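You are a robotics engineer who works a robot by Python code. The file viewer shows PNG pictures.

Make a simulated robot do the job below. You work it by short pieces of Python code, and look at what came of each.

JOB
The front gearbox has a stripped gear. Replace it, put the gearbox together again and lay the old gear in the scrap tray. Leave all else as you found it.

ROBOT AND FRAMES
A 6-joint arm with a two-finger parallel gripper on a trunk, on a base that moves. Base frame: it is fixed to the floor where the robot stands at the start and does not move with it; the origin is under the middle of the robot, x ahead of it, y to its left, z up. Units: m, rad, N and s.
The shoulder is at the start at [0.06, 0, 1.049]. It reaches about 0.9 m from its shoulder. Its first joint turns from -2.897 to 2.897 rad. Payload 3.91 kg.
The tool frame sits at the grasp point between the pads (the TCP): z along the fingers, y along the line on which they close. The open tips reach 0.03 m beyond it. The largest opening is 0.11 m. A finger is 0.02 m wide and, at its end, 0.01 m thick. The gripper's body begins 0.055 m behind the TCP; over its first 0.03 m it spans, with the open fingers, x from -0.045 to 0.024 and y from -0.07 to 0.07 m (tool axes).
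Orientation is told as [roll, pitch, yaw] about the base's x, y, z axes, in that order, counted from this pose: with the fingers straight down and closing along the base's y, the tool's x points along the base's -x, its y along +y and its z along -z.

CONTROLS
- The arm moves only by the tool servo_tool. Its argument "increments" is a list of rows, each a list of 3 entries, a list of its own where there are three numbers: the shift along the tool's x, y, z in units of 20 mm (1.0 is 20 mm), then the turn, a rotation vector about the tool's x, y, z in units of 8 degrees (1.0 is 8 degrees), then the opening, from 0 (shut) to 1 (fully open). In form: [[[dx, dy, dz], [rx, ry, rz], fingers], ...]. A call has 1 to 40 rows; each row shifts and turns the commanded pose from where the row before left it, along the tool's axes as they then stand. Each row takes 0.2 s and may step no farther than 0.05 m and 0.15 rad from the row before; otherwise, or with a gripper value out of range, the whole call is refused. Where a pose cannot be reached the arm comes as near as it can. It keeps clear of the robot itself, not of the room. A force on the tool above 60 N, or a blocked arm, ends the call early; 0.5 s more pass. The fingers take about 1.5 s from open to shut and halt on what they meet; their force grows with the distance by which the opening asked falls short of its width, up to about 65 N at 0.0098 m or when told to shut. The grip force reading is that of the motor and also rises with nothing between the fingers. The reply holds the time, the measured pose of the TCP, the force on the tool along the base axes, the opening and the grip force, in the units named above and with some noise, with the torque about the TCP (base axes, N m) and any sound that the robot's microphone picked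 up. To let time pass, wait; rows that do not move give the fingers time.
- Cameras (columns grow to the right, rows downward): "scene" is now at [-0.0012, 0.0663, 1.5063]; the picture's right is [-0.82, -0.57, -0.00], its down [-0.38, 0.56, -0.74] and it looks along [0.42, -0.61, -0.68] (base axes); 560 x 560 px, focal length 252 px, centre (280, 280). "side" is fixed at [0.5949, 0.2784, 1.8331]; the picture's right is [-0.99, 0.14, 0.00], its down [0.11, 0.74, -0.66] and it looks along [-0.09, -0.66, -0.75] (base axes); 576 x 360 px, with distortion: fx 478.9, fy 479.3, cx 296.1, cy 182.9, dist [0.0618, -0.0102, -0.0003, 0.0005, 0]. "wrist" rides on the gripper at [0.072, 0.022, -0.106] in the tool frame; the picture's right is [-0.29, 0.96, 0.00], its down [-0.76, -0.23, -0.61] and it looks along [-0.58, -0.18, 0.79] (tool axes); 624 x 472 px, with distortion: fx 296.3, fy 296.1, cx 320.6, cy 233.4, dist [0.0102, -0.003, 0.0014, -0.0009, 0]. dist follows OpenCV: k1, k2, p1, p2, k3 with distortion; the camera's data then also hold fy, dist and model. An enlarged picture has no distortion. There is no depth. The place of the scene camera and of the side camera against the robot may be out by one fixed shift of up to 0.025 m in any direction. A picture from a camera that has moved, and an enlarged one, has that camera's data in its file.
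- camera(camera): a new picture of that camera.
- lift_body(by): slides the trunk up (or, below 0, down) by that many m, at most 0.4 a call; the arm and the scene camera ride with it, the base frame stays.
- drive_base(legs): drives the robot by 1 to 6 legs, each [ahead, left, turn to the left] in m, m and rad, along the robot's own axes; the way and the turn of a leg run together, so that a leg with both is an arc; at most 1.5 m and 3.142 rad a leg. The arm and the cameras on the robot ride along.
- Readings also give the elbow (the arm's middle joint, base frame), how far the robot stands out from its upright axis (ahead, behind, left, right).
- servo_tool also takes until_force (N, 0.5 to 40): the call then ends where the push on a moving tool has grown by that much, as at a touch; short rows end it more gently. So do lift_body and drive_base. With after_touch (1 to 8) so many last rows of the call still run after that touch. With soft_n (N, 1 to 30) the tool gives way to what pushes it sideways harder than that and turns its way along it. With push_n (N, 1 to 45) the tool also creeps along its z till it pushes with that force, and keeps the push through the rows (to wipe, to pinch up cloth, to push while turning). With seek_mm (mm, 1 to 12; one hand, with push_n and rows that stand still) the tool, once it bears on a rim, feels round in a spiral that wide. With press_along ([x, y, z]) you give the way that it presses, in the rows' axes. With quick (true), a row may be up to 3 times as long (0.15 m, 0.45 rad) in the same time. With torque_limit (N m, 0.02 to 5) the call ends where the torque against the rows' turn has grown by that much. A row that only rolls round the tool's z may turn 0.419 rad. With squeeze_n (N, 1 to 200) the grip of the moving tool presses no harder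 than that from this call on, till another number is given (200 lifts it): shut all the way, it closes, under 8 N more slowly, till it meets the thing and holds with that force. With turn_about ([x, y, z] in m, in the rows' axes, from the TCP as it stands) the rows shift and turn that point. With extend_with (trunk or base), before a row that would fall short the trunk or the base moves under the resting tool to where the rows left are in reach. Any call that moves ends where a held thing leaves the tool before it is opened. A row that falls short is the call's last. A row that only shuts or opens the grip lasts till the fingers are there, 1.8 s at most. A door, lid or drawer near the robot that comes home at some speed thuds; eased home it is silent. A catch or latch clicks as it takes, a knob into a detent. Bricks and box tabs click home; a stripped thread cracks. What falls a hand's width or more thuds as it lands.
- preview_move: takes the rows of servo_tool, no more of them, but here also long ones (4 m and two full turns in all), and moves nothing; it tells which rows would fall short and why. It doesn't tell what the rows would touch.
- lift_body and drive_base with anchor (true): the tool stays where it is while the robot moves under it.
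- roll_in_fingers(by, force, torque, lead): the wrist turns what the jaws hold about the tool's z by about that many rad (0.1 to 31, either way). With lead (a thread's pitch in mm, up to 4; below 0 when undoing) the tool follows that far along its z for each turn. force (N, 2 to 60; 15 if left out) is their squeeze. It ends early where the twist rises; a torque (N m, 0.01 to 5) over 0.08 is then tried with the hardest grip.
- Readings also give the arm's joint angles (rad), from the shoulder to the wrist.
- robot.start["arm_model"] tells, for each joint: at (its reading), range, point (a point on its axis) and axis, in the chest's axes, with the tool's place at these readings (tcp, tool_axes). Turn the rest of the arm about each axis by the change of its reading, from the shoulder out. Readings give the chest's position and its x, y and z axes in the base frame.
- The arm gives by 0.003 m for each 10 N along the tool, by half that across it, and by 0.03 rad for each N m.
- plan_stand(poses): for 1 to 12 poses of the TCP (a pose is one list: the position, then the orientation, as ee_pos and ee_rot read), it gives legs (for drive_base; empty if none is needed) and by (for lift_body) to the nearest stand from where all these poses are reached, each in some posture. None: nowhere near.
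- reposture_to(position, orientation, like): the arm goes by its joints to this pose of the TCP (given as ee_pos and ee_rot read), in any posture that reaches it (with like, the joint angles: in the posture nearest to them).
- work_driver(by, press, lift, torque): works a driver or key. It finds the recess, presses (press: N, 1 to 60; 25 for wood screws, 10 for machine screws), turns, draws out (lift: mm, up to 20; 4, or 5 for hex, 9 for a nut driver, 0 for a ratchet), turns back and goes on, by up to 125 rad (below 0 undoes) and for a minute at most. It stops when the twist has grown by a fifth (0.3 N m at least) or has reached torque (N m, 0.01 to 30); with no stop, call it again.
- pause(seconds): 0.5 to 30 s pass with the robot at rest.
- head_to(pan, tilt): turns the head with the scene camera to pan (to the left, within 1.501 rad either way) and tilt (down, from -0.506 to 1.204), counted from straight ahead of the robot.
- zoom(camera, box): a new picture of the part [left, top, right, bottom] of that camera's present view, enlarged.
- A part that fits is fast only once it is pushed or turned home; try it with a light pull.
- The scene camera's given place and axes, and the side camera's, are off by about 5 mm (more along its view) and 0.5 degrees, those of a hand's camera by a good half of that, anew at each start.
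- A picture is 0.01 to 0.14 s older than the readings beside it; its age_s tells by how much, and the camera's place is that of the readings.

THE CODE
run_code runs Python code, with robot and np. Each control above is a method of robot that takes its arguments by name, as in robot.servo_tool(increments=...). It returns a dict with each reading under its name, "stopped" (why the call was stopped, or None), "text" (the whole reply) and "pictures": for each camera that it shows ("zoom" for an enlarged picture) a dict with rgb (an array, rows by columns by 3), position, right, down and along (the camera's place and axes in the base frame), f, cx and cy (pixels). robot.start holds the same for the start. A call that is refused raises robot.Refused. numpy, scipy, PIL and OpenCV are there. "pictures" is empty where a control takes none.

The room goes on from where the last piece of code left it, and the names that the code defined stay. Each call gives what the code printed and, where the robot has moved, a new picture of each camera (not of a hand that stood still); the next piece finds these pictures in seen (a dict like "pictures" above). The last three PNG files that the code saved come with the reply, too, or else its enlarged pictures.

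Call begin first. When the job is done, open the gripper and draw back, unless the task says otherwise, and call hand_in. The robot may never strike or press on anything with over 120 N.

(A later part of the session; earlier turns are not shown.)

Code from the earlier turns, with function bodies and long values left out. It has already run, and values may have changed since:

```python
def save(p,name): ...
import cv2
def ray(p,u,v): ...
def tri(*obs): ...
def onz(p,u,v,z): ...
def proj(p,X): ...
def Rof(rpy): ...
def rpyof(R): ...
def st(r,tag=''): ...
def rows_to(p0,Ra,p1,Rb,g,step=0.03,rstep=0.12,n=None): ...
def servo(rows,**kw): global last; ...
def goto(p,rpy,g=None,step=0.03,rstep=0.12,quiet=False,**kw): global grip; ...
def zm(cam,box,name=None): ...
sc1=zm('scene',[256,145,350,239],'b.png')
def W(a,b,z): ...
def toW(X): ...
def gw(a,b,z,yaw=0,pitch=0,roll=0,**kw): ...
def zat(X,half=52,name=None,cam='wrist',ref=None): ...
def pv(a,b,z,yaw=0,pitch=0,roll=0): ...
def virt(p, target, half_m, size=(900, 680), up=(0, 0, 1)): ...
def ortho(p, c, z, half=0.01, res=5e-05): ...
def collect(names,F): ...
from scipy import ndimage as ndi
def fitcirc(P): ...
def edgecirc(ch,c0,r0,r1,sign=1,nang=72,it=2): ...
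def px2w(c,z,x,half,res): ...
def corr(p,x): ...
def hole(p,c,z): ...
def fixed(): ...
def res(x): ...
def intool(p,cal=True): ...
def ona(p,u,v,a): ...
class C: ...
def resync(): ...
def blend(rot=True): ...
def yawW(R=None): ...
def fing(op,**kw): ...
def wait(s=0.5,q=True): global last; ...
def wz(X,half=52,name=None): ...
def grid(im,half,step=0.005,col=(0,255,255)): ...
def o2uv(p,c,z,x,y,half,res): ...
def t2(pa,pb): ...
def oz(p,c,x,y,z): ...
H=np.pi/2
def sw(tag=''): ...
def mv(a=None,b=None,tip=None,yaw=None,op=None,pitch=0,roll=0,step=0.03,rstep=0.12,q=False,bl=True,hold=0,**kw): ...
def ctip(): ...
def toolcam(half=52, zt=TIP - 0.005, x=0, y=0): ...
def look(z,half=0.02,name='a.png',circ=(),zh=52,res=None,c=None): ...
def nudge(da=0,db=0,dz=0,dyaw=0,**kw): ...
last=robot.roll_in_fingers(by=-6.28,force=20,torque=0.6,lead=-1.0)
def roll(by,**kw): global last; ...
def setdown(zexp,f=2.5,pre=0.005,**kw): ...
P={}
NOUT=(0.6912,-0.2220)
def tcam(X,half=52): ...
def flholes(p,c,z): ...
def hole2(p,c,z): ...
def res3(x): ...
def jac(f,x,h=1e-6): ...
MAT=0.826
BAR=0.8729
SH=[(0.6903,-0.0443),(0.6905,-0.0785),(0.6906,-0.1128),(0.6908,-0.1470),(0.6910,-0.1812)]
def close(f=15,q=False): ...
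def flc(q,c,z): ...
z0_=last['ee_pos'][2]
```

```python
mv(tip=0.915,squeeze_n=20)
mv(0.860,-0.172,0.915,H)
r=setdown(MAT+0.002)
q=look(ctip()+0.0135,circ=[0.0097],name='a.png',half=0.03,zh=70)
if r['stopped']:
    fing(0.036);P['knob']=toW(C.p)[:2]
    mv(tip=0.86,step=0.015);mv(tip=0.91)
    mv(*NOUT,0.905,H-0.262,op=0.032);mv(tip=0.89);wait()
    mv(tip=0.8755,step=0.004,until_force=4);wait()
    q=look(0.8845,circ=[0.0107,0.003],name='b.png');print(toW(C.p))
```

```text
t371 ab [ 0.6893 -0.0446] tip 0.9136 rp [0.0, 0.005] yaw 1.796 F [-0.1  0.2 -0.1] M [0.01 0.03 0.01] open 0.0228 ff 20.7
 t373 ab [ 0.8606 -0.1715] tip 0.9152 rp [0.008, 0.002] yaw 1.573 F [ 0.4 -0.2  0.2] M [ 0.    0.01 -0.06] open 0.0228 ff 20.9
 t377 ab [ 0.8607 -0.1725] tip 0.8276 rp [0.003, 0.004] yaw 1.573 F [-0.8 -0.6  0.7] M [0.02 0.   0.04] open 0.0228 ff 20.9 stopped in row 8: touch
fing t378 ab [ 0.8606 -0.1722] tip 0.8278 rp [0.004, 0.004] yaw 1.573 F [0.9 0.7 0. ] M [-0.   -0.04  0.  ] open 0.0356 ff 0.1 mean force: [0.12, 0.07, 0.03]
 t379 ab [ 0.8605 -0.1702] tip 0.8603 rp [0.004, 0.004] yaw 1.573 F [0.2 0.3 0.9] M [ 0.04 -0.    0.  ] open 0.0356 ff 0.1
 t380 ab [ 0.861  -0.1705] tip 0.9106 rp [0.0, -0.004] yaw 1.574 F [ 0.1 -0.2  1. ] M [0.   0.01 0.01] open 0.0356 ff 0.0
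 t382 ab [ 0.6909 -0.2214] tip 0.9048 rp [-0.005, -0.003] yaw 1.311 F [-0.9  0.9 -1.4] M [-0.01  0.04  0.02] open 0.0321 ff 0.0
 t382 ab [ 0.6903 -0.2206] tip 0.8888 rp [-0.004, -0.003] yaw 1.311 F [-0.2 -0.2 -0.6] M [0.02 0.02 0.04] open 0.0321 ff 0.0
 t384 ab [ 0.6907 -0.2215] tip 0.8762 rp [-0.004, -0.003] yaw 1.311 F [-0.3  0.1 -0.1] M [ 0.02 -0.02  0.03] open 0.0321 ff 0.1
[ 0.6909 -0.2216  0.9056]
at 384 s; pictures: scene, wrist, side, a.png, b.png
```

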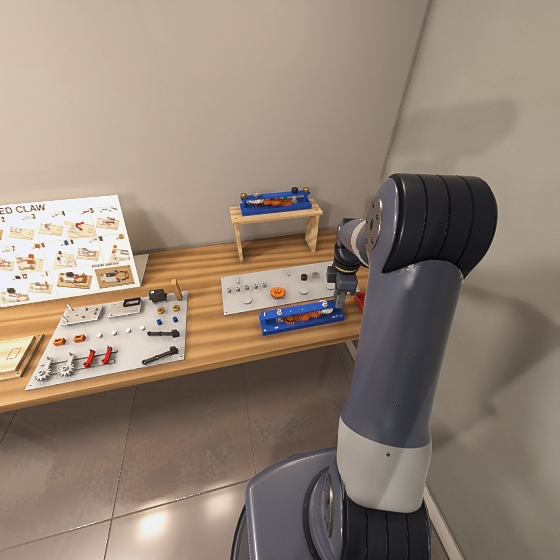

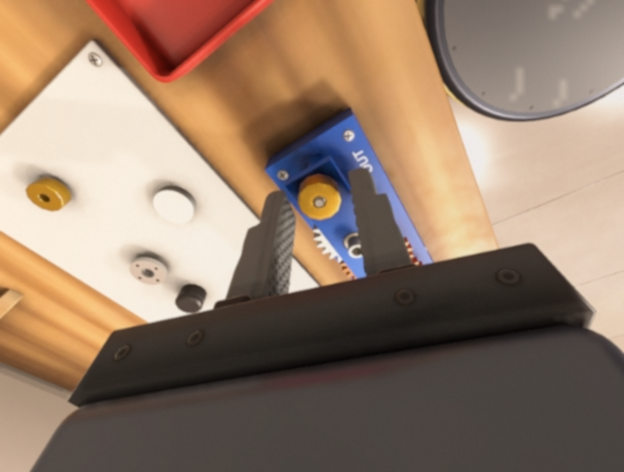

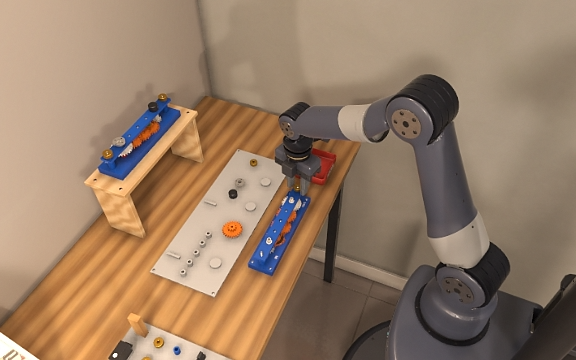

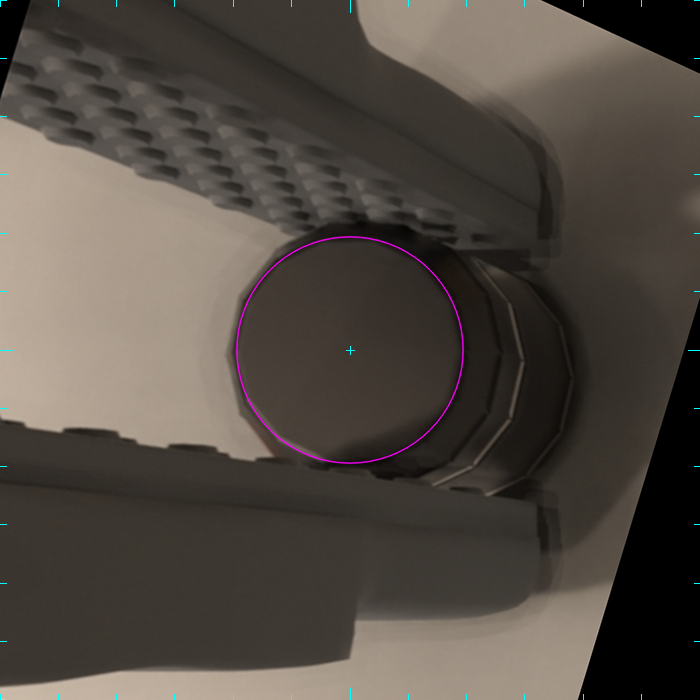

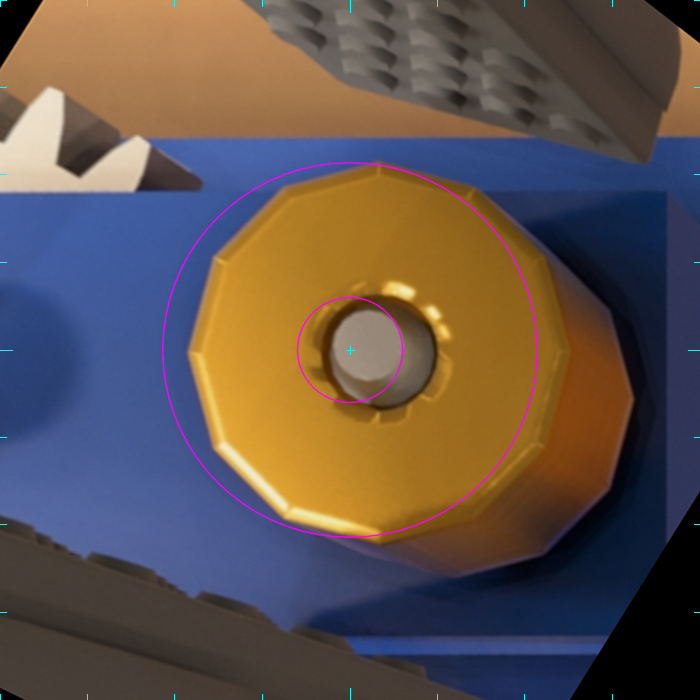

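```python
nudge(0,-0.0008,-0.0005);print(toW(C.p))
roll(-15.7,force=20,torque=0.6,lead=-1.0)
q=look(ctip()+0.008,circ=[0.0107,0.003],name='a.png')
```

```text
t385 ab [ 0.6914 -0.2219] tip 0.8753 rp [-0.004, -0.003] yaw 1.311 F [ 0.1 -0.6 -0.6] M [-0.02  0.02  0.03] open 0.0321 ff 0.0
[ 0.6909 -0.2224  0.9051]
roll t452 ab [ 0.6924 -0.2227] tip 0.8804 rp [0.003, -0.005] yaw 1.310 F [ 0.6  0.4 -0.4] M [ 0.01 -0.    0.01] open 0.0327 ff 0.1 mean force: [-0.24, -0.49, -0.08] fingers rolled: -15.708 strokes: 6
at 452 s; pictures: scene, wrist, side, a.png
```

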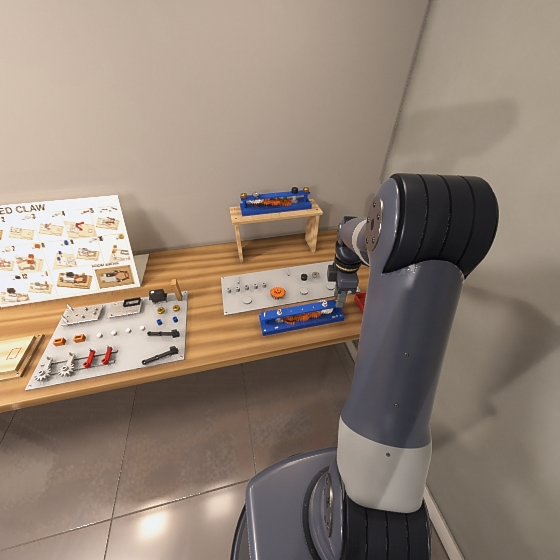

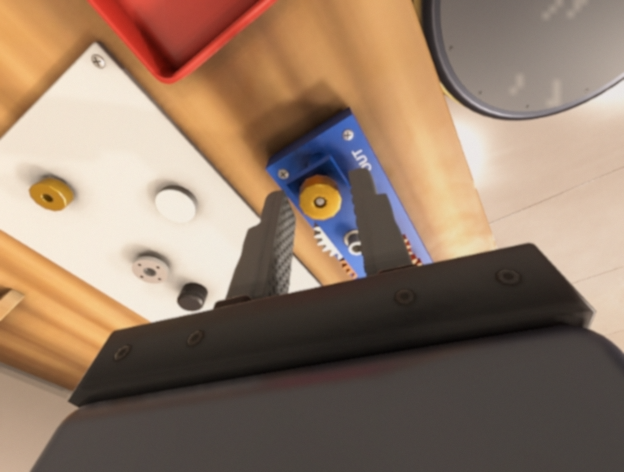

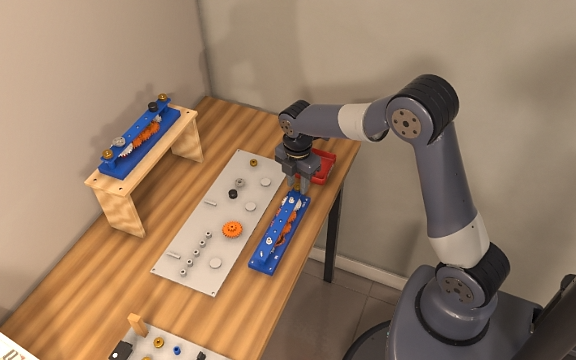

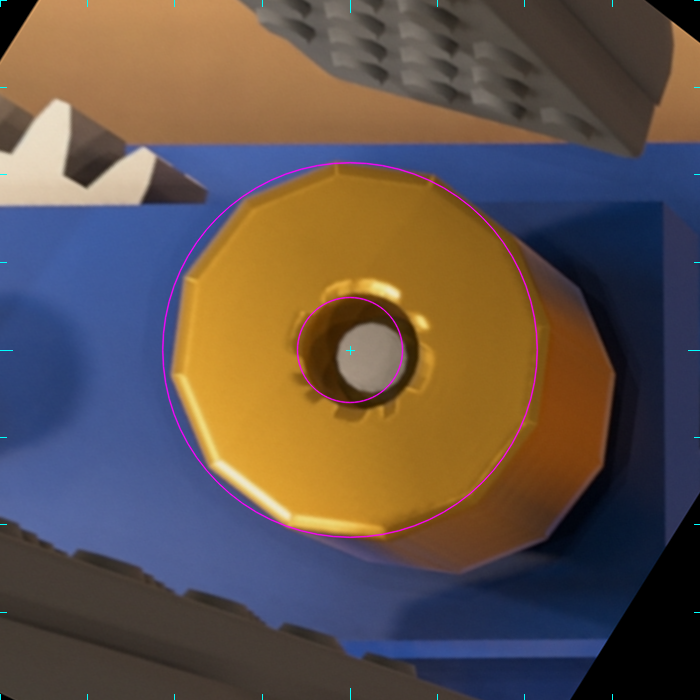

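```python
nudge(0,0,-0.001)
roll(-15.7,force=20,torque=0.6,lead=-1.0)
q=look(ctip()+0.008,circ=[0.0107,0.003],name='a.png')
```

```text
t452 ab [ 0.6907 -0.2226] tip 0.8784 rp [0.003, -0.005] yaw 1.310 F [ 0.5  0.4 -0.4] M [ 0.02 -0.02  0.02] open 0.0327 ff 0.0
roll t506 ab [ 0.691  -0.2235] tip 0.8859 rp [0.008, -0.001] yaw 2.192 F [ 0.2 -0.3  0. ] M [0.   0.01 0.02] open 0.0198 ff 16.8 fingers rolled: -13.439 strokes: 5 stopped: it has come off its thread and is still held
at 506 s; pictures: scene, wrist, side, a.png
```

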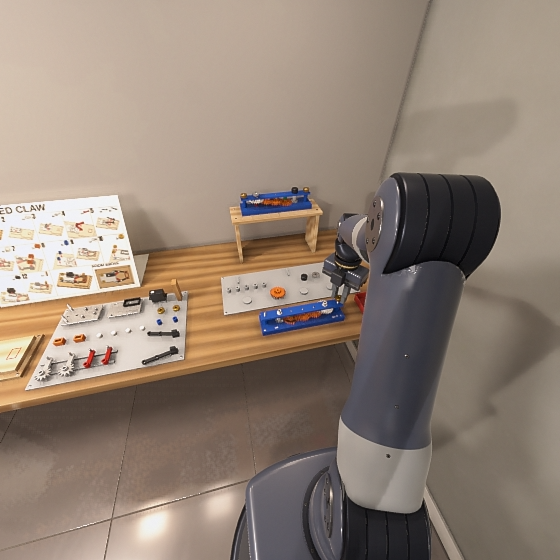

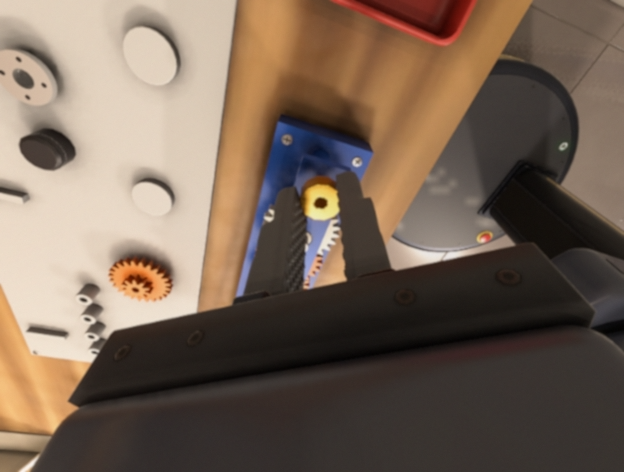

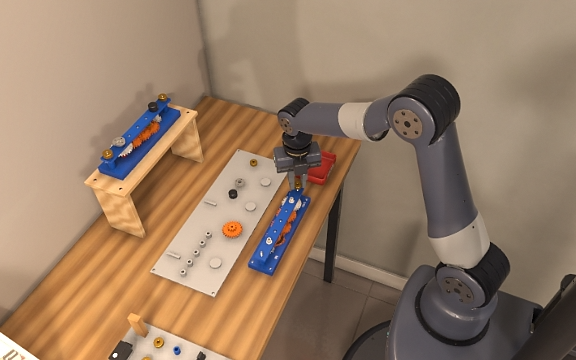

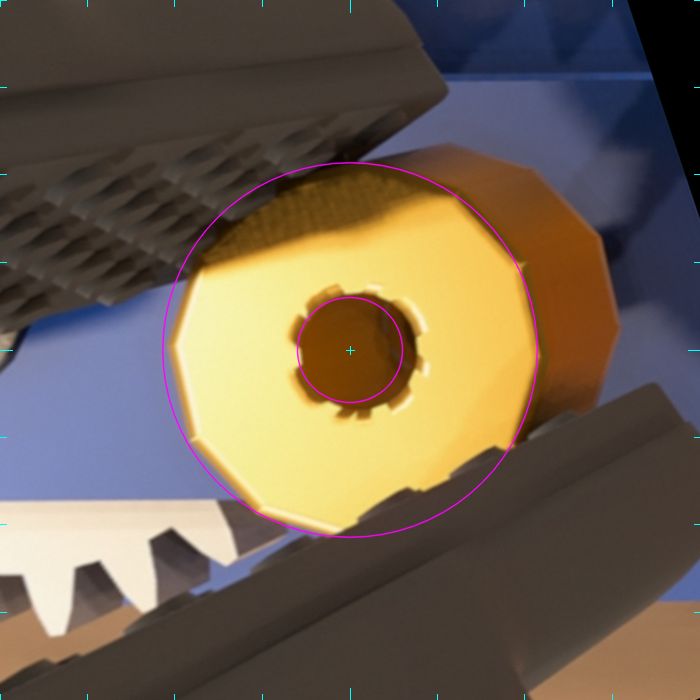

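```python
C.g=0
r=mv(tip=0.896,step=0.003,until_force=6,squeeze_n=20);assert not r['stopped']
mv(tip=0.912)
mv(0.862,-0.259,0.912,H)
r=setdown(MAT+0.003);assert r['stopped']
fing(0.032);P['nutOUT']=toW(C.p)[:2]
mv(tip=0.86,step=0.015);mv(tip=0.91)
mv(0.6906,-0.15,0.90,op=0.07);wait()
q=tcam((0.69,-0.20,BAR),70);save(grid(ortho(q,(0.691,-0.20),BAR,0.04,0.0001),0.04),'a.png')
mv(0.6906,0.01,0.90);wait()
q=tcam((0.69,-0.025,BAR),70);save(grid(ortho(q,(0.69,-0.025),BAR,0.04,0.0001),0.04),'b.png')
```

```text
t507 ab [ 0.6914 -0.2241] tip 0.8966 rp [-0.006, 0.0] yaw 2.191 F [ 0.3  0.4 -1. ] M [0.01 0.01 0.02] open 0.0198 ff 16.8
 t508 ab [ 0.6919 -0.2216] tip 0.9133 rp [-0.004, 0.0] yaw 2.191 F [-0.7  0.3 -0.8] M [-0.01  0.01  0.  ] open 0.0198 ff 16.8
 t510 ab [ 0.8623 -0.2606] tip 0.9141 rp [0.002, -0.001] yaw 1.569 F [ 0.6 -0.4  0.4] M [-0.    0.02  0.  ] open 0.0198 ff 17.1
 t513 ab [ 0.8619 -0.2589] tip 0.8308 rp [-0.002, 0.0] yaw 1.573 F [ 0.8  0.7 -0.2] M [0.   0.   0.02] open 0.0198 ff 17.2 stopped in row 6: touch
fing t514 ab [ 0.8632 -0.2585] tip 0.8314 rp [0.0, 0.0] yaw 1.573 F [-0.   0.4  0.2] M [0.   0.04 0.  ] open 0.0317 ff 0.1 mean force: [-0.09, -0.08, -0.12]
 t514 ab [ 0.8613 -0.2582] tip 0.8603 rp [-0.002, 0.0] yaw 1.573 F [-0.9 -0.4  0.4] M [0.03 0.02 0.03] open 0.0317 ff 0.1
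 t515 ab [ 0.8625 -0.2587] tip 0.9090 rp [0.0, 0.0] yaw 1.573 F [ 1.  -0.5 -0.8] M [0.02 0.01 0.02] open 0.0317 ff 0.1
 t517 ab [ 0.6921 -0.15  ] tip 0.8989 rp [-0.002, 0.0] yaw 1.573 F [-0.4 -0.  -0.3] M [-0.02 -0.04  0.01] open 0.0699 ff 0.1
 t520 ab [0.6914 0.0106] tip 0.8994 rp [0.0, 0.0] yaw 1.573 F [-0.4 -0.1  0.5] M [-0.01  0.01 -0.01] open 0.0699 ff 0.1
at 520 s; pictures: scene, wrist, side, a.png, b.png
```

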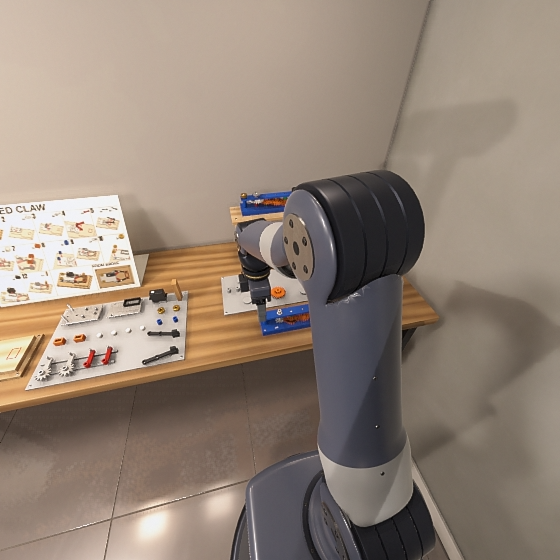

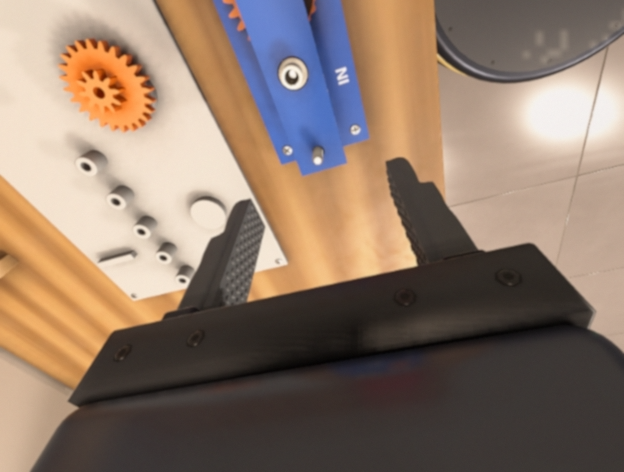

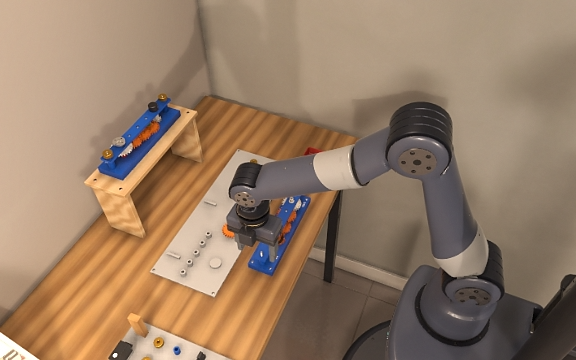

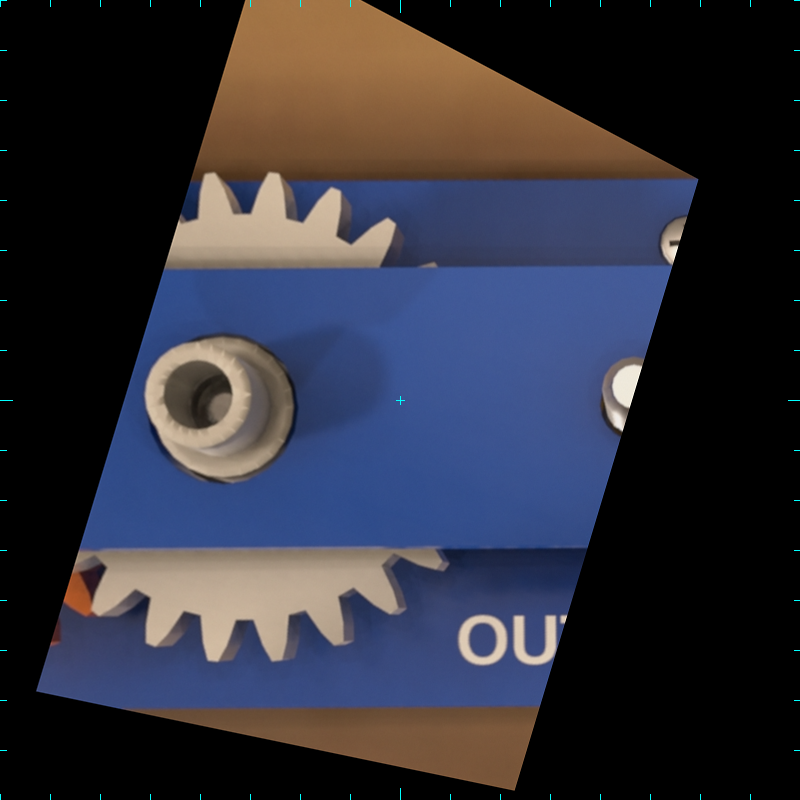

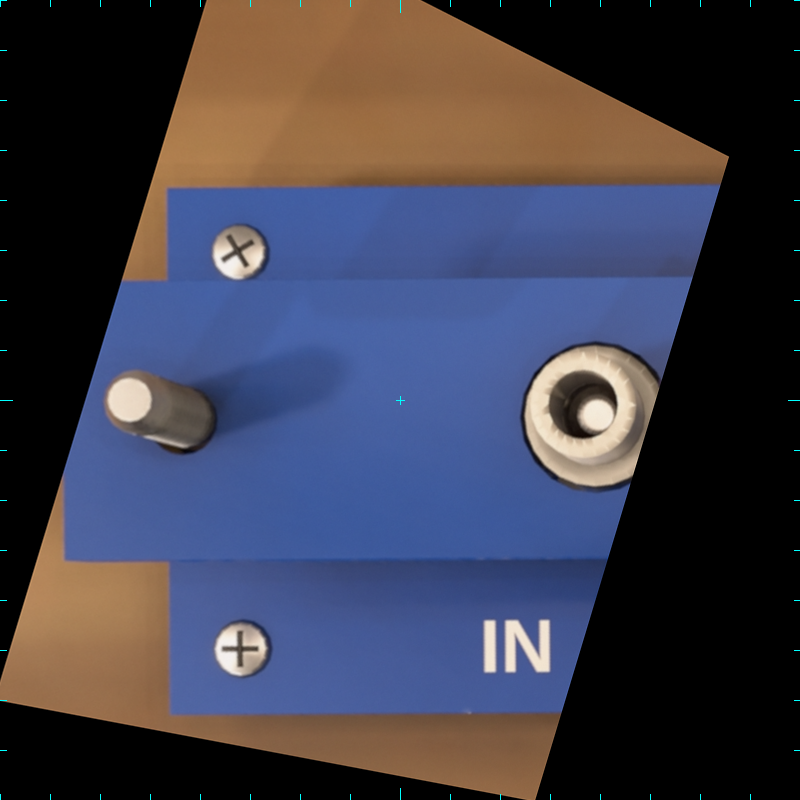

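```python
YB=H+0.005
mv(*SH[2],0.90,YB,op=0.04);mv(tip=0.88);wait()
mv(tip=0.8648,step=0.004,until_force=4);wait()
q=look(BAR,circ=[0.0034],name='a.png',half=0.03,zh=70);print(toW(C.p))
def barpose(z=BAR,ks=(1,2,3)):
    out=[]
    for k in ks:
        q=tcam((*SH[k],z));out.append(hole(q,SH[k],z))
    return np.array(out)
print(barpose())
```

```text
t522 ab [ 0.6894 -0.1138] tip 0.9011 rp [-0.002, -0.004] yaw 1.573 F [ 0.8 -1.   0. ] M [ 0.01  0.01 -0.01] open 0.0518 ff 0.1
 t523 ab [ 0.6914 -0.1131] tip 0.8814 rp [0.0, -0.002] yaw 1.576 F [-0.6 -0.2 -0.2] M [-0.03  0.01  0.02] open 0.0396 ff 0.2
 t525 ab [ 0.691  -0.1138] tip 0.8641 rp [-0.001, -0.002] yaw 1.576 F [ 0.1 -0.5 -0.1] M [ 0.   -0.02  0.01] open 0.0396 ff 0.0
[ 0.6906 -0.1131  0.8947]
[[ 0.6905 -0.0779  0.8729]
 [ 0.6908 -0.1122  0.8729]
 [ 0.6911 -0.1465  0.8729]]
at 525 s; pictures: scene, wrist, side, a.png
```

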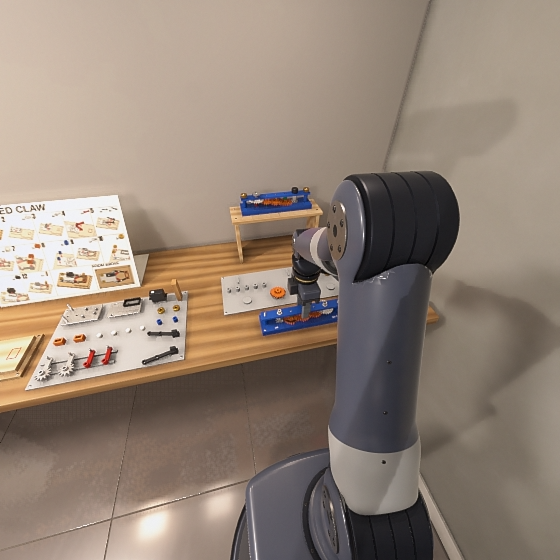

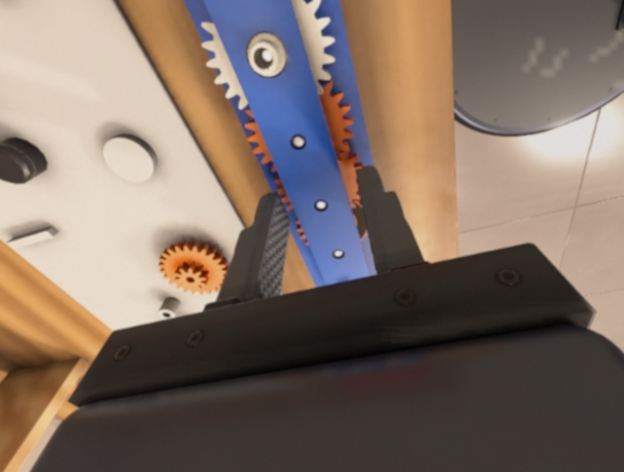

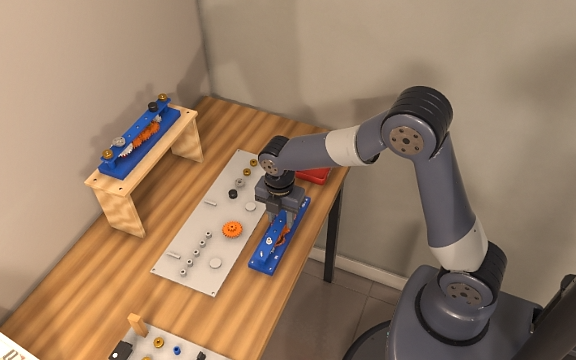

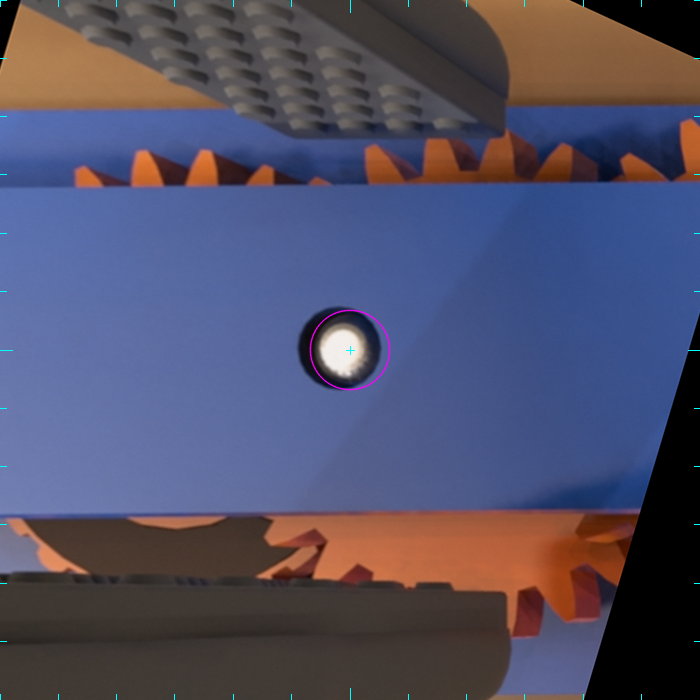

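```python
close(30)
print(barpose(),toW(C.p),yawW())
r=nudge(dz=0.008,step=0.001,until_force=5)
if not r['stopped']: r=nudge(dz=0.012,step=0.002,until_force=5)
wait(0.5,False)
s_=zat(W(0.69,-0.10,0.87),55,'a.png',cam='scene')
s2=zat(W(0.69,-0.11,0.87),85,'b.png',cam='side')
```

```text
wait t527 ab [ 0.6903 -0.1137] tip 0.8653 rp [-0.001, -0.002] yaw 1.576 F [0.  0.1 2.2] M [0.06 0.02 0.  ] open 0.0274 ff 31.8 mean force: [0.15, 0.48, 1.45]
[[ 0.6904 -0.0774  0.8729]
 [ 0.6906 -0.1117  0.8729]
 [ 0.691  -0.1459  0.8729]] [ 0.6906 -0.1131  0.8947] 1.5757963267948965
 t529 ab [ 0.6906 -0.1134] tip 0.8723 rp [-0.002, -0.001] yaw 1.574 F [ 0.8 -0.3 -0.5] M [ 0.04 -0.    0.01] open 0.0274 ff 31.4
 t531 ab [ 0.6915 -0.1131] tip 0.8842 rp [-0.002, -0.001] yaw 1.574 F [-0.3 -0.3 -1.1] M [-0.01  0.01  0.04] open 0.0274 ff 31.4
wait t532 ab [ 0.6914 -0.1132] tip 0.8840 rp [0.0, -0.001] yaw 1.574 F [-0.2  0.3  0.1] M [ 0.01 -0.01  0.  ] open 0.0274 ff 31.7 mean force: [-0.23, -0.21, -0.23]
at 532 s; pictures: scene, wrist, side, a.png, b.png
```

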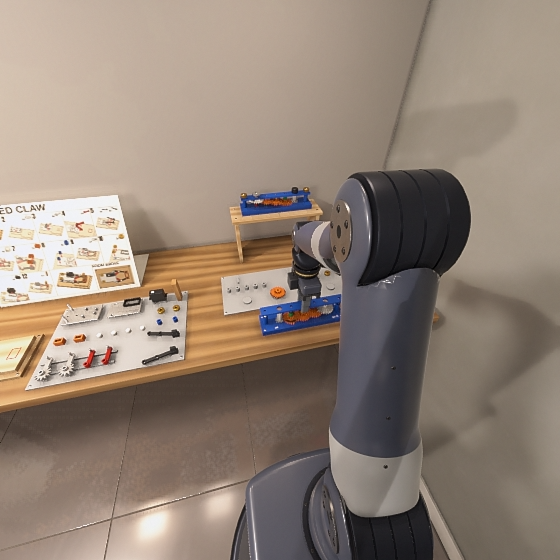

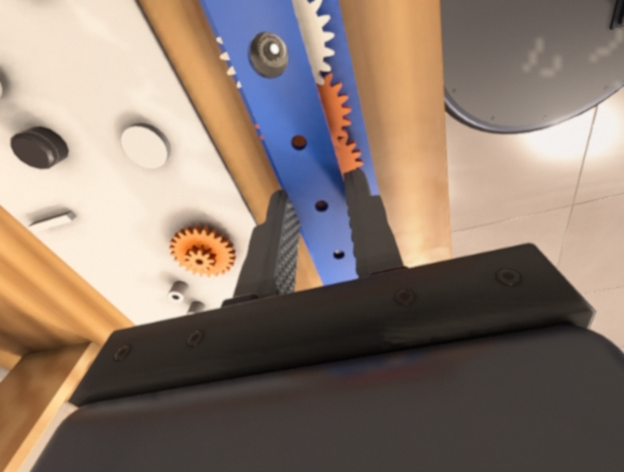

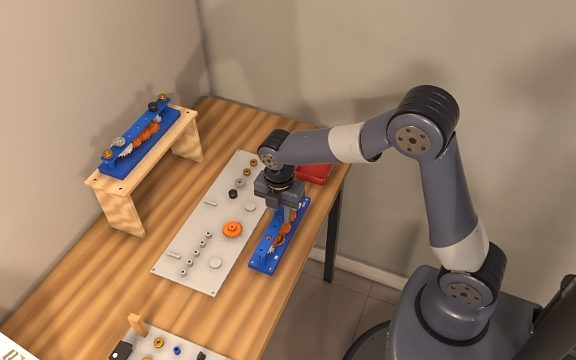

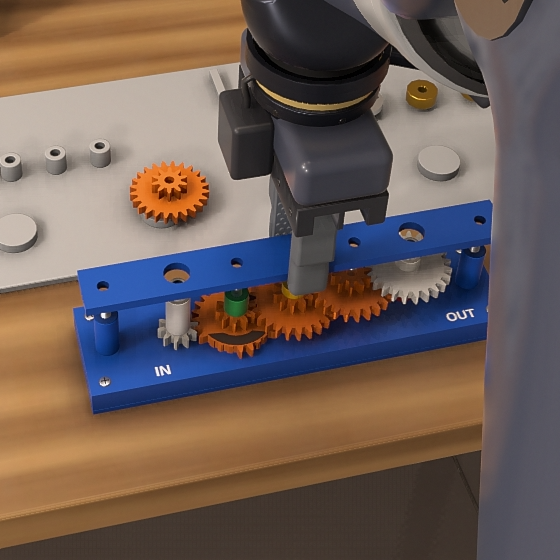

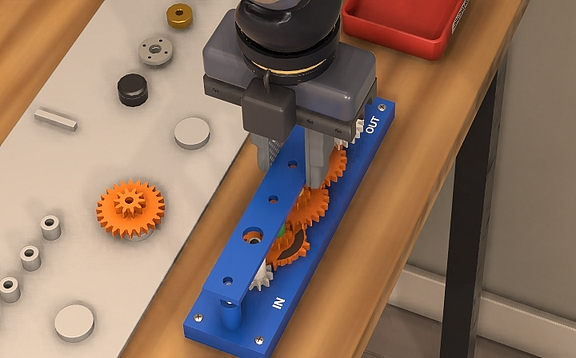

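```python
sh=zm('side',[70,80,210,210])
X,e=tri((sh,247,317),(sc1,20,375));print('shelf corner',toW(X),e)
X,e=tri((sh,444,86),(sc1,551,338));print('shelf corner',toW(X),e)
mv(tip=0.905)
mv(0.83,-0.032,0.905,step=0.02)
mv(0.86,-0.032,0.87,step=0.02)
print(pv(0.902,-0.032,0.86,YB))
```

```text
shelf corner [0.9839 0.0556 1.012 ] [0.0016 0.0016]
shelf corner [ 0.9864 -0.258   1.0116] [0.0002 0.0002]
 t532 ab [ 0.6903 -0.1123] tip 0.9044 rp [-0.002, 0.001] yaw 1.574 F [ 0.8 -0.1 -0.3] M [-0.02  0.01  0.03] open 0.0274 ff 31.4
 t534 ab [ 0.8301 -0.0343] tip 0.9030 rp [0.0, 0.001] yaw 1.574 F [ 0.8 -0.6 -0.2] M [-0.03  0.01  0.03] open 0.0274 ff 31.8
 t536 ab [ 0.8588 -0.0328] tip 0.8690 rp [-0.002, 0.001] yaw 1.574 F [-0.2 -0.2 -1.2] M [-0.02  0.05  0.02] open 0.0274 ff 31.5
every row is in reach
at 536 s; pictures: scene, wrist, side, 659_zoom.png
```

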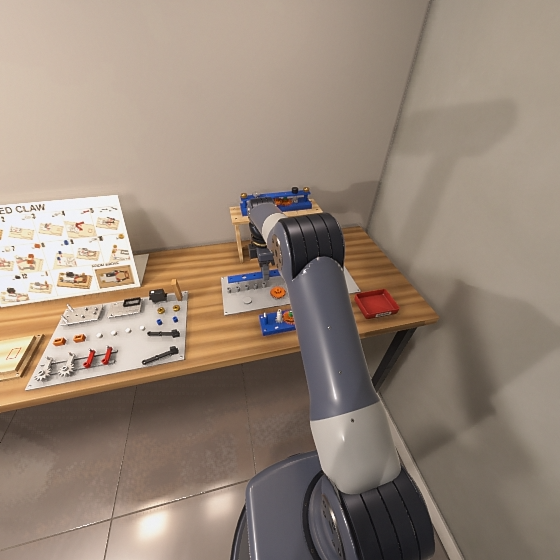

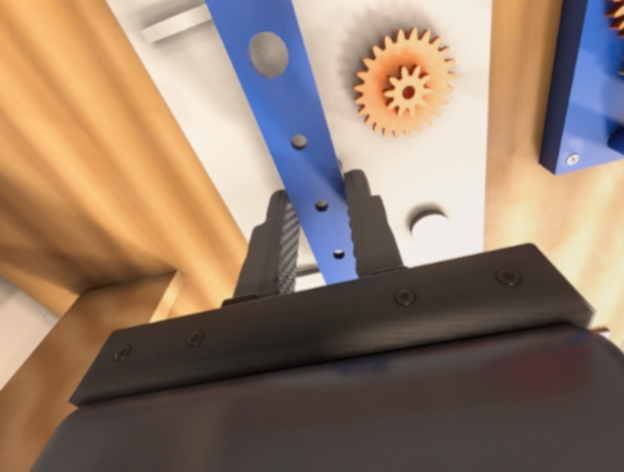

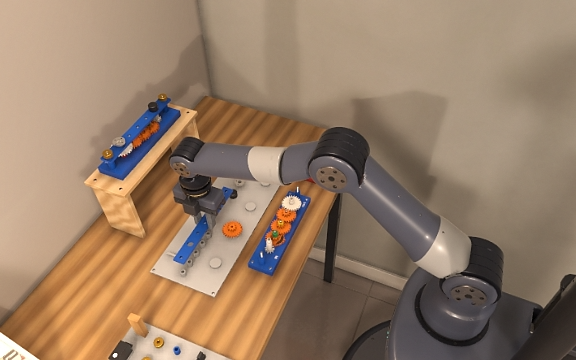

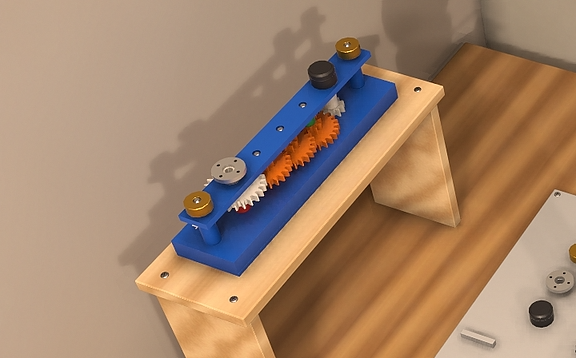

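```python
mv(tip=0.85)
r=mv(0.900,-0.032,0.85,step=0.006,until_force=4);wait()
s2=zat(W(0.90,-0.03,0.86),85,'a.png',cam='side')
q=tcam((0.9,-0.122,0.832),70);save(grid(ortho(q,(0.9,-0.122),0.832,0.04,0.0001),0.04),'b.png')
```

```text
t536 ab [ 0.8601 -0.0335] tip 0.8481 rp [0.0, 0.001] yaw 1.574 F [-0.4 -0.1 -0.4] M [0.02 0.03 0.04] open 0.0274 ff 32.5
 t538 ab [ 0.9013 -0.0316] tip 0.8495 rp [0.0, 0.001] yaw 1.574 F [-0.4 -0.9  0. ] M [-0.   -0.01  0.01] open 0.0274 ff 31.9
at 539 s; pictures: scene, wrist, side, a.png, b.png
```

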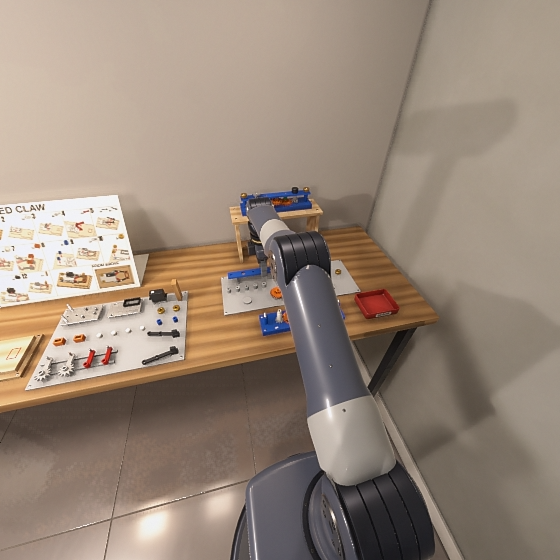

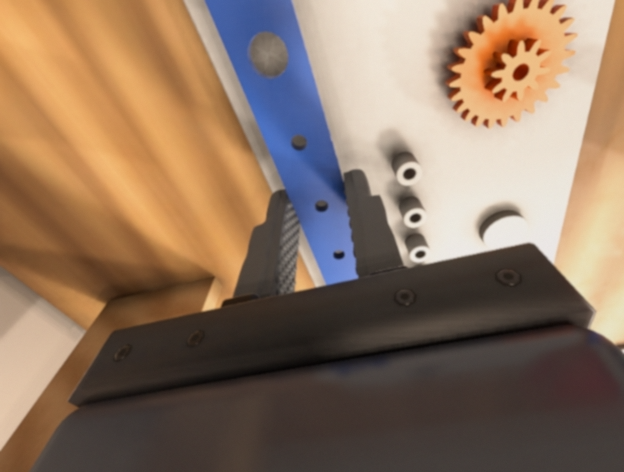

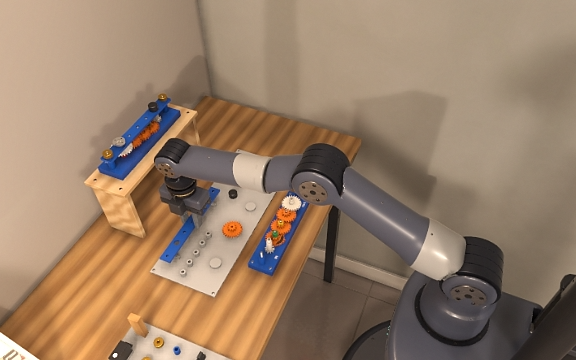

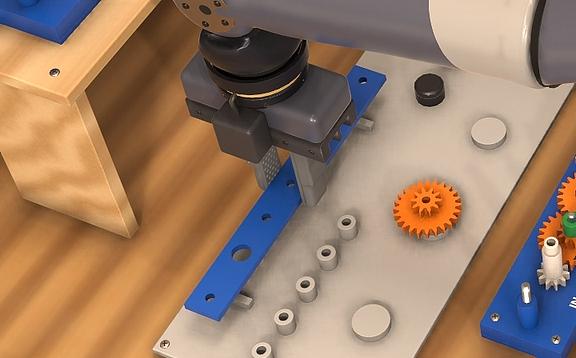

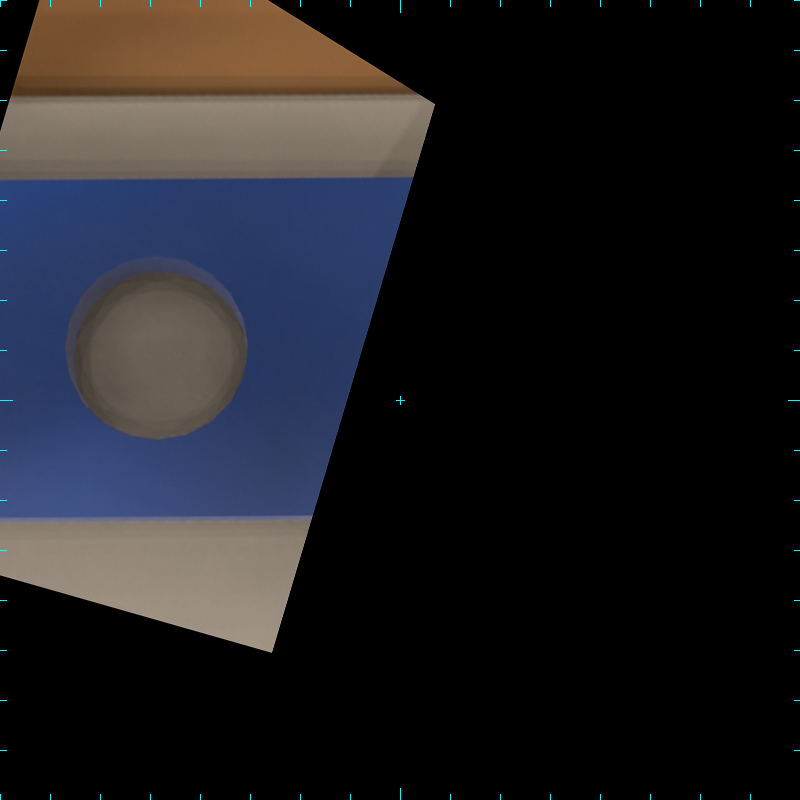

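```python
nudge(0.002,0)
r=setdown(0.830,pre=0.007);assert r['stopped']
fing(0.038);P['bar']=toW(C.p)[:2];P['bartip']=ctip()
mv(tip=0.855,step=0.01);wait()
s2=zat(W(0.90,-0.03,0.84),85,'a.png',cam='side')
mv(0.86,-0.032,0.865,step=0.02);mv(0.80,-0.05,0.905)
mv(0.6906,-0.09,0.90,op=0.09);wait()
q=tcam((0.69,-0.11,0.86),100);save(grid(ortho(q,(0.69,-0.11),0.853,0.06,0.00013),0.06,0.01),'b.png')
```

```text
t539 ab [ 0.9029 -0.0324] tip 0.8486 rp [0.0, 0.001] yaw 1.574 F [ 0.2  0.3 -0.6] M [-0.02  0.01 -0.01] open 0.0274 ff 31.1
 t543 ab [ 0.9013 -0.0328] tip 0.8305 rp [0.0, -0.001] yaw 1.574 F [-0.1  0.1  0.4] M [-0.01  0.01 -0.02] open 0.0274 ff 31.2 stopped in row 9: touch
fing t544 ab [ 0.9037 -0.0321] tip 0.8303 rp [0.001, 0.0] yaw 1.575 F [-0.9  0.4  0.4] M [ 0.    0.01 -0.01] open 0.0383 ff 0.1 mean force: [-0.22, -0.13, 0.09]
 t545 ab [ 0.9031 -0.0318] tip 0.8561 rp [-0.001, 0.0] yaw 1.575 F [-0.7 -0.3  0.3] M [ 0.01 -0.04  0.02] open 0.0383 ff 0.0
 t546 ab [ 0.8617 -0.0307] tip 0.8651 rp [-0.002, 0.0] yaw 1.574 F [-0.9  0.2 -0.4] M [ 0.01  0.01 -0.02] open 0.0383 ff 0.0
 t547 ab [ 0.7979 -0.0486] tip 0.9044 rp [0.0, 0.0] yaw 1.574 F [-0.8 -0.1  0.9] M [-0.02 -0.03  0.  ] open 0.0383 ff 0.0
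 t549 ab [ 0.6894 -0.0923] tip 0.9004 rp [0.0, 0.0] yaw 1.574 F [-0.3  0.3  0.1] M [ 0.02 -0.01  0.  ] open 0.0901 ff 0.1
at 549 s; pictures: scene, wrist, side, a.png, b.png
```

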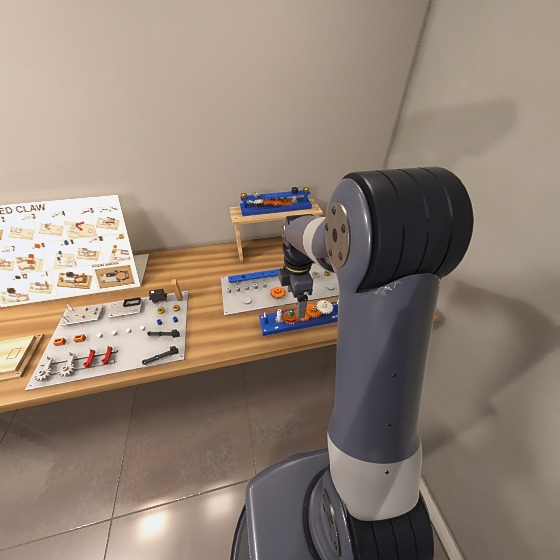

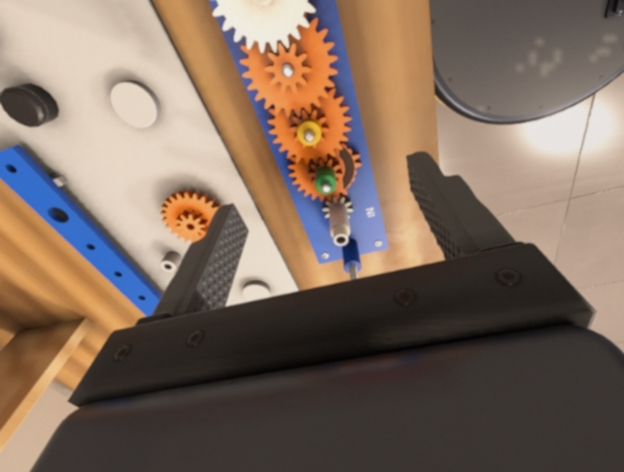

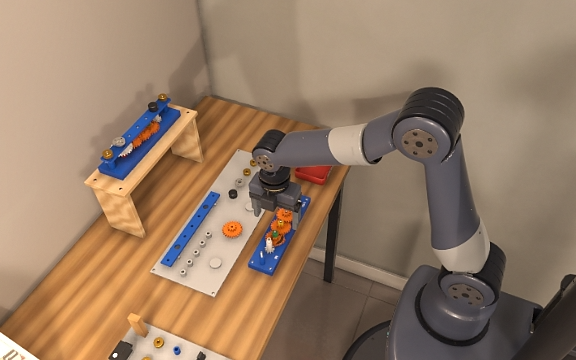

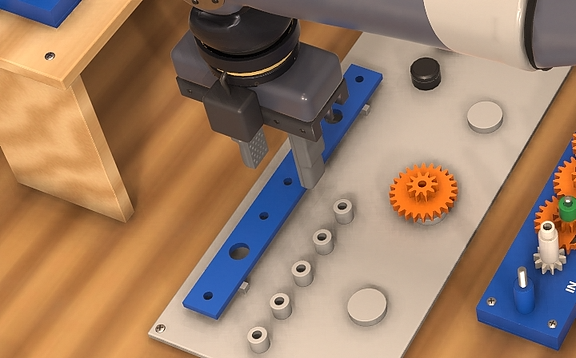

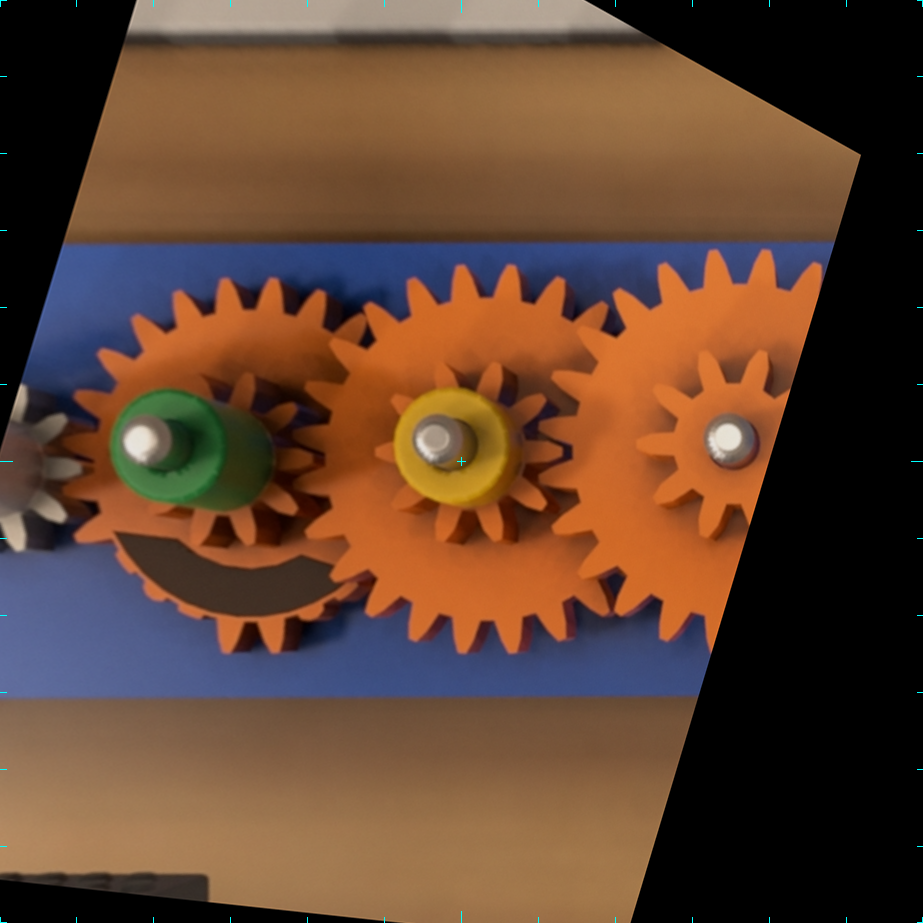

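```python
def gearpts(N):
    if N==24: prof=[(21.4,1.75),(22.6,1.72),(24,1.38),(25,0.98),(25.9,0.5)]
    else: prof=[(7.6,1.3),(9.0,1.42),(10,1.33),(11,0.95),(11.9,0.42)]
    prof=np.array(prof)/1000;rr=np.linspace(prof[0,0],prof[-1,0],8);ww=np.interp(rr,prof[:,0],prof[:,1])
    one=np.r_[np.c_[rr,-ww],[[prof[-1,0]+0.0001,0]],np.c_[rr,ww][::-1]]
    t=np.gradient(one,axis=0);nr=np.c_[t[:,1],-t[:,0]];nr/=np.linalg.norm(nr,axis=1)[:,None]
    Ps=[];Ns=[]
    for k in range(N):
        a=2*np.pi*k/N;R=np.array([[np.cos(a),-np.sin(a)],[np.sin(a),np.cos(a)]]);Ps.append(one@R.T);Ns.append(nr@R.T)
    return np.vstack(Ps),np.vstack(Ns)
def circpts(r,n=60):
    t=np.linspace(0,2*np.pi,n,endpoint=False);N=np.c_[np.cos(t),np.sin(t)];return N*r,N
from scipy.optimize import minimize
def fitshape(q,c,z,model,per=None,rng=0.003,half=None,res=0.0001,name=None,scale=False,sat=6):
    Pm,Nm=model;half=half or np.abs(Pm).max()+rng+0.002
    im=ortho(q,c,z,half,res);n=im.shape[0];f=im.astype(np.float32)
    valid=ndi.binary_erosion(im.sum(2)>0,iterations=5)
    def grads(s):
        return [np.stack([ndi.gaussian_filter(f[...,k],s,order=o)*valid*s/1.2 for k in range(3)],-1) for o in ((1,0),(0,1))]
    def score(x,G):
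        ca,sa=np.cos(x[2]),np.sin(x[2]);R=np.array([[ca,-sa],[sa,ca]]);Pp=Pm@R.T*(1+(x[3] if len(x)>3 else 0))+x[:2];Nn=Nm@R.T
        yy=((n-1)/2-Pp[:,0]/res).astype(np.float32)[None];xx=((n-1)/2-Pp[:,1]/res).astype(np.float32)[None]
        ga=cv2.remap(G[0],xx,yy,cv2.INTER_LINEAR)[0];gb=cv2.remap(G[1],xx,yy,cv2.INTER_LINEAR)[0]
        g=np.linalg.norm(ga*Nn[:,:1]+gb*Nn[:,1:],axis=1);return np.mean(np.tanh(g/sat/2))
    G=grads(2.5);best=[]
    ths=[0] if per is None else np.linspace(0,per,12,endpoint=False)
    for da in np.arange(-rng,rng+1e-9,0.0004):
        for db in np.arange(-rng,rng+1e-9,0.0004):
            for th in ths: x=np.array([da,db,th]);best.append((score(x,G),x))
    best.sort(key=lambda t:-t[0]);G=grads(1.2);outs=[]
    sc=np.array([1e-4,1e-4,0 if per is None else 0.006]+([0.004] if scale else []))
    for s,x in best[:3]:
        x=np.r_[x,0] if scale else x
        o=minimize(lambda y:-score(x+y*sc,G),np.zeros(len(sc)),method='Nelder-Mead',options=dict(initial_simplex=np.r_[np.zeros((1,len(sc))),np.eye(len(sc))*1.5],xatol=0.05,fatol=1e-5));outs.append((-o.fun,x+o.x*sc))
    s,x=max(outs,key=lambda t:t[0])
    if name:
        ca,sa=np.cos(x[2]),np.sin(x[2]);Pp=Pm@np.array([[ca,-sa],[sa,ca]]).T*(1+(x[3] if scale else 0))+x[:2];im=grid(im,half)
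        for p_ in Pp: cv2.circle(im,(int(((n-1)/2-p_[1]/res)*16),int(((n-1)/2-p_[0]/res)*16)),12,(0,255,255),-1,cv2.LINE_AA,4)
        save(im,name)
    return np.array([c[0]+x[0],c[1]+x[1]]),(np.degrees(x[2]%per) if per else 0),round(float(s),2),(x[3] if scale else 0)
G24=gearpts(24);G10=gearpts(10)
def wheel(c,z,name='a.png',**kw):
    q=tcam((c[0],c[1],z),95);o=fitshape(q,c,z,G24,np.pi/12,name=name,**kw)
    print(' wheel at',o[0],'rel tool mm',((o[0]-toW(C.p)[:2])*1000).round(2),'phase %.1f'%o[1],'score',o[2],'scale %.4f'%o[3]);return o
def pinion(c,z,name='b.png',**kw):
    q=tcam((c[0],c[1],z),52);o=fitshape(q,c,z,G10,np.pi/5,name=name,res=0.00006,**kw)
    print(' pinion at',o[0],'rel tool mm',((o[0]-toW(C.p)[:2])*1000).round(2),'phase %.1f'%o[1],'score',o[2],'scale %.4f'%o[3]);return o
mv(*SH[4],0.895,H,op=0.064);mv(tip=0.872);wait()
o=wheel(SH[4],0.8655,scale=True);print(toW(C.p))
o=wheel(SH[3],0.8587,'b.png',scale=True)
```

```text
t550 ab [ 0.6925 -0.1833] tip 0.8952 rp [0.003, 0.001] yaw 1.570 F [ 0.7  0.4 -0.4] M [-0.01 -0.03  0.09] open 0.0661 ff 0.0
 t552 ab [ 0.6922 -0.185 ] tip 0.8723 rp [0.002, 0.001] yaw 1.570 F [0.  0.1 0.6] M [ 0.02  0.04 -0.03] open 0.064 ff 0.0
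 wheel at [ 0.6901 -0.1813] rel tool mm [-1.29  0.87] phase 7.9 score 0.99 scale -0.0116
[ 0.6914 -0.1821  0.9021]
 wheel at [ 0.69   -0.1471] rel tool mm [-1.45 35.03] phase 7.9 score 0.67 scale -0.0116
at 552 s; pictures: scene, wrist, side, a.png, b.png
```

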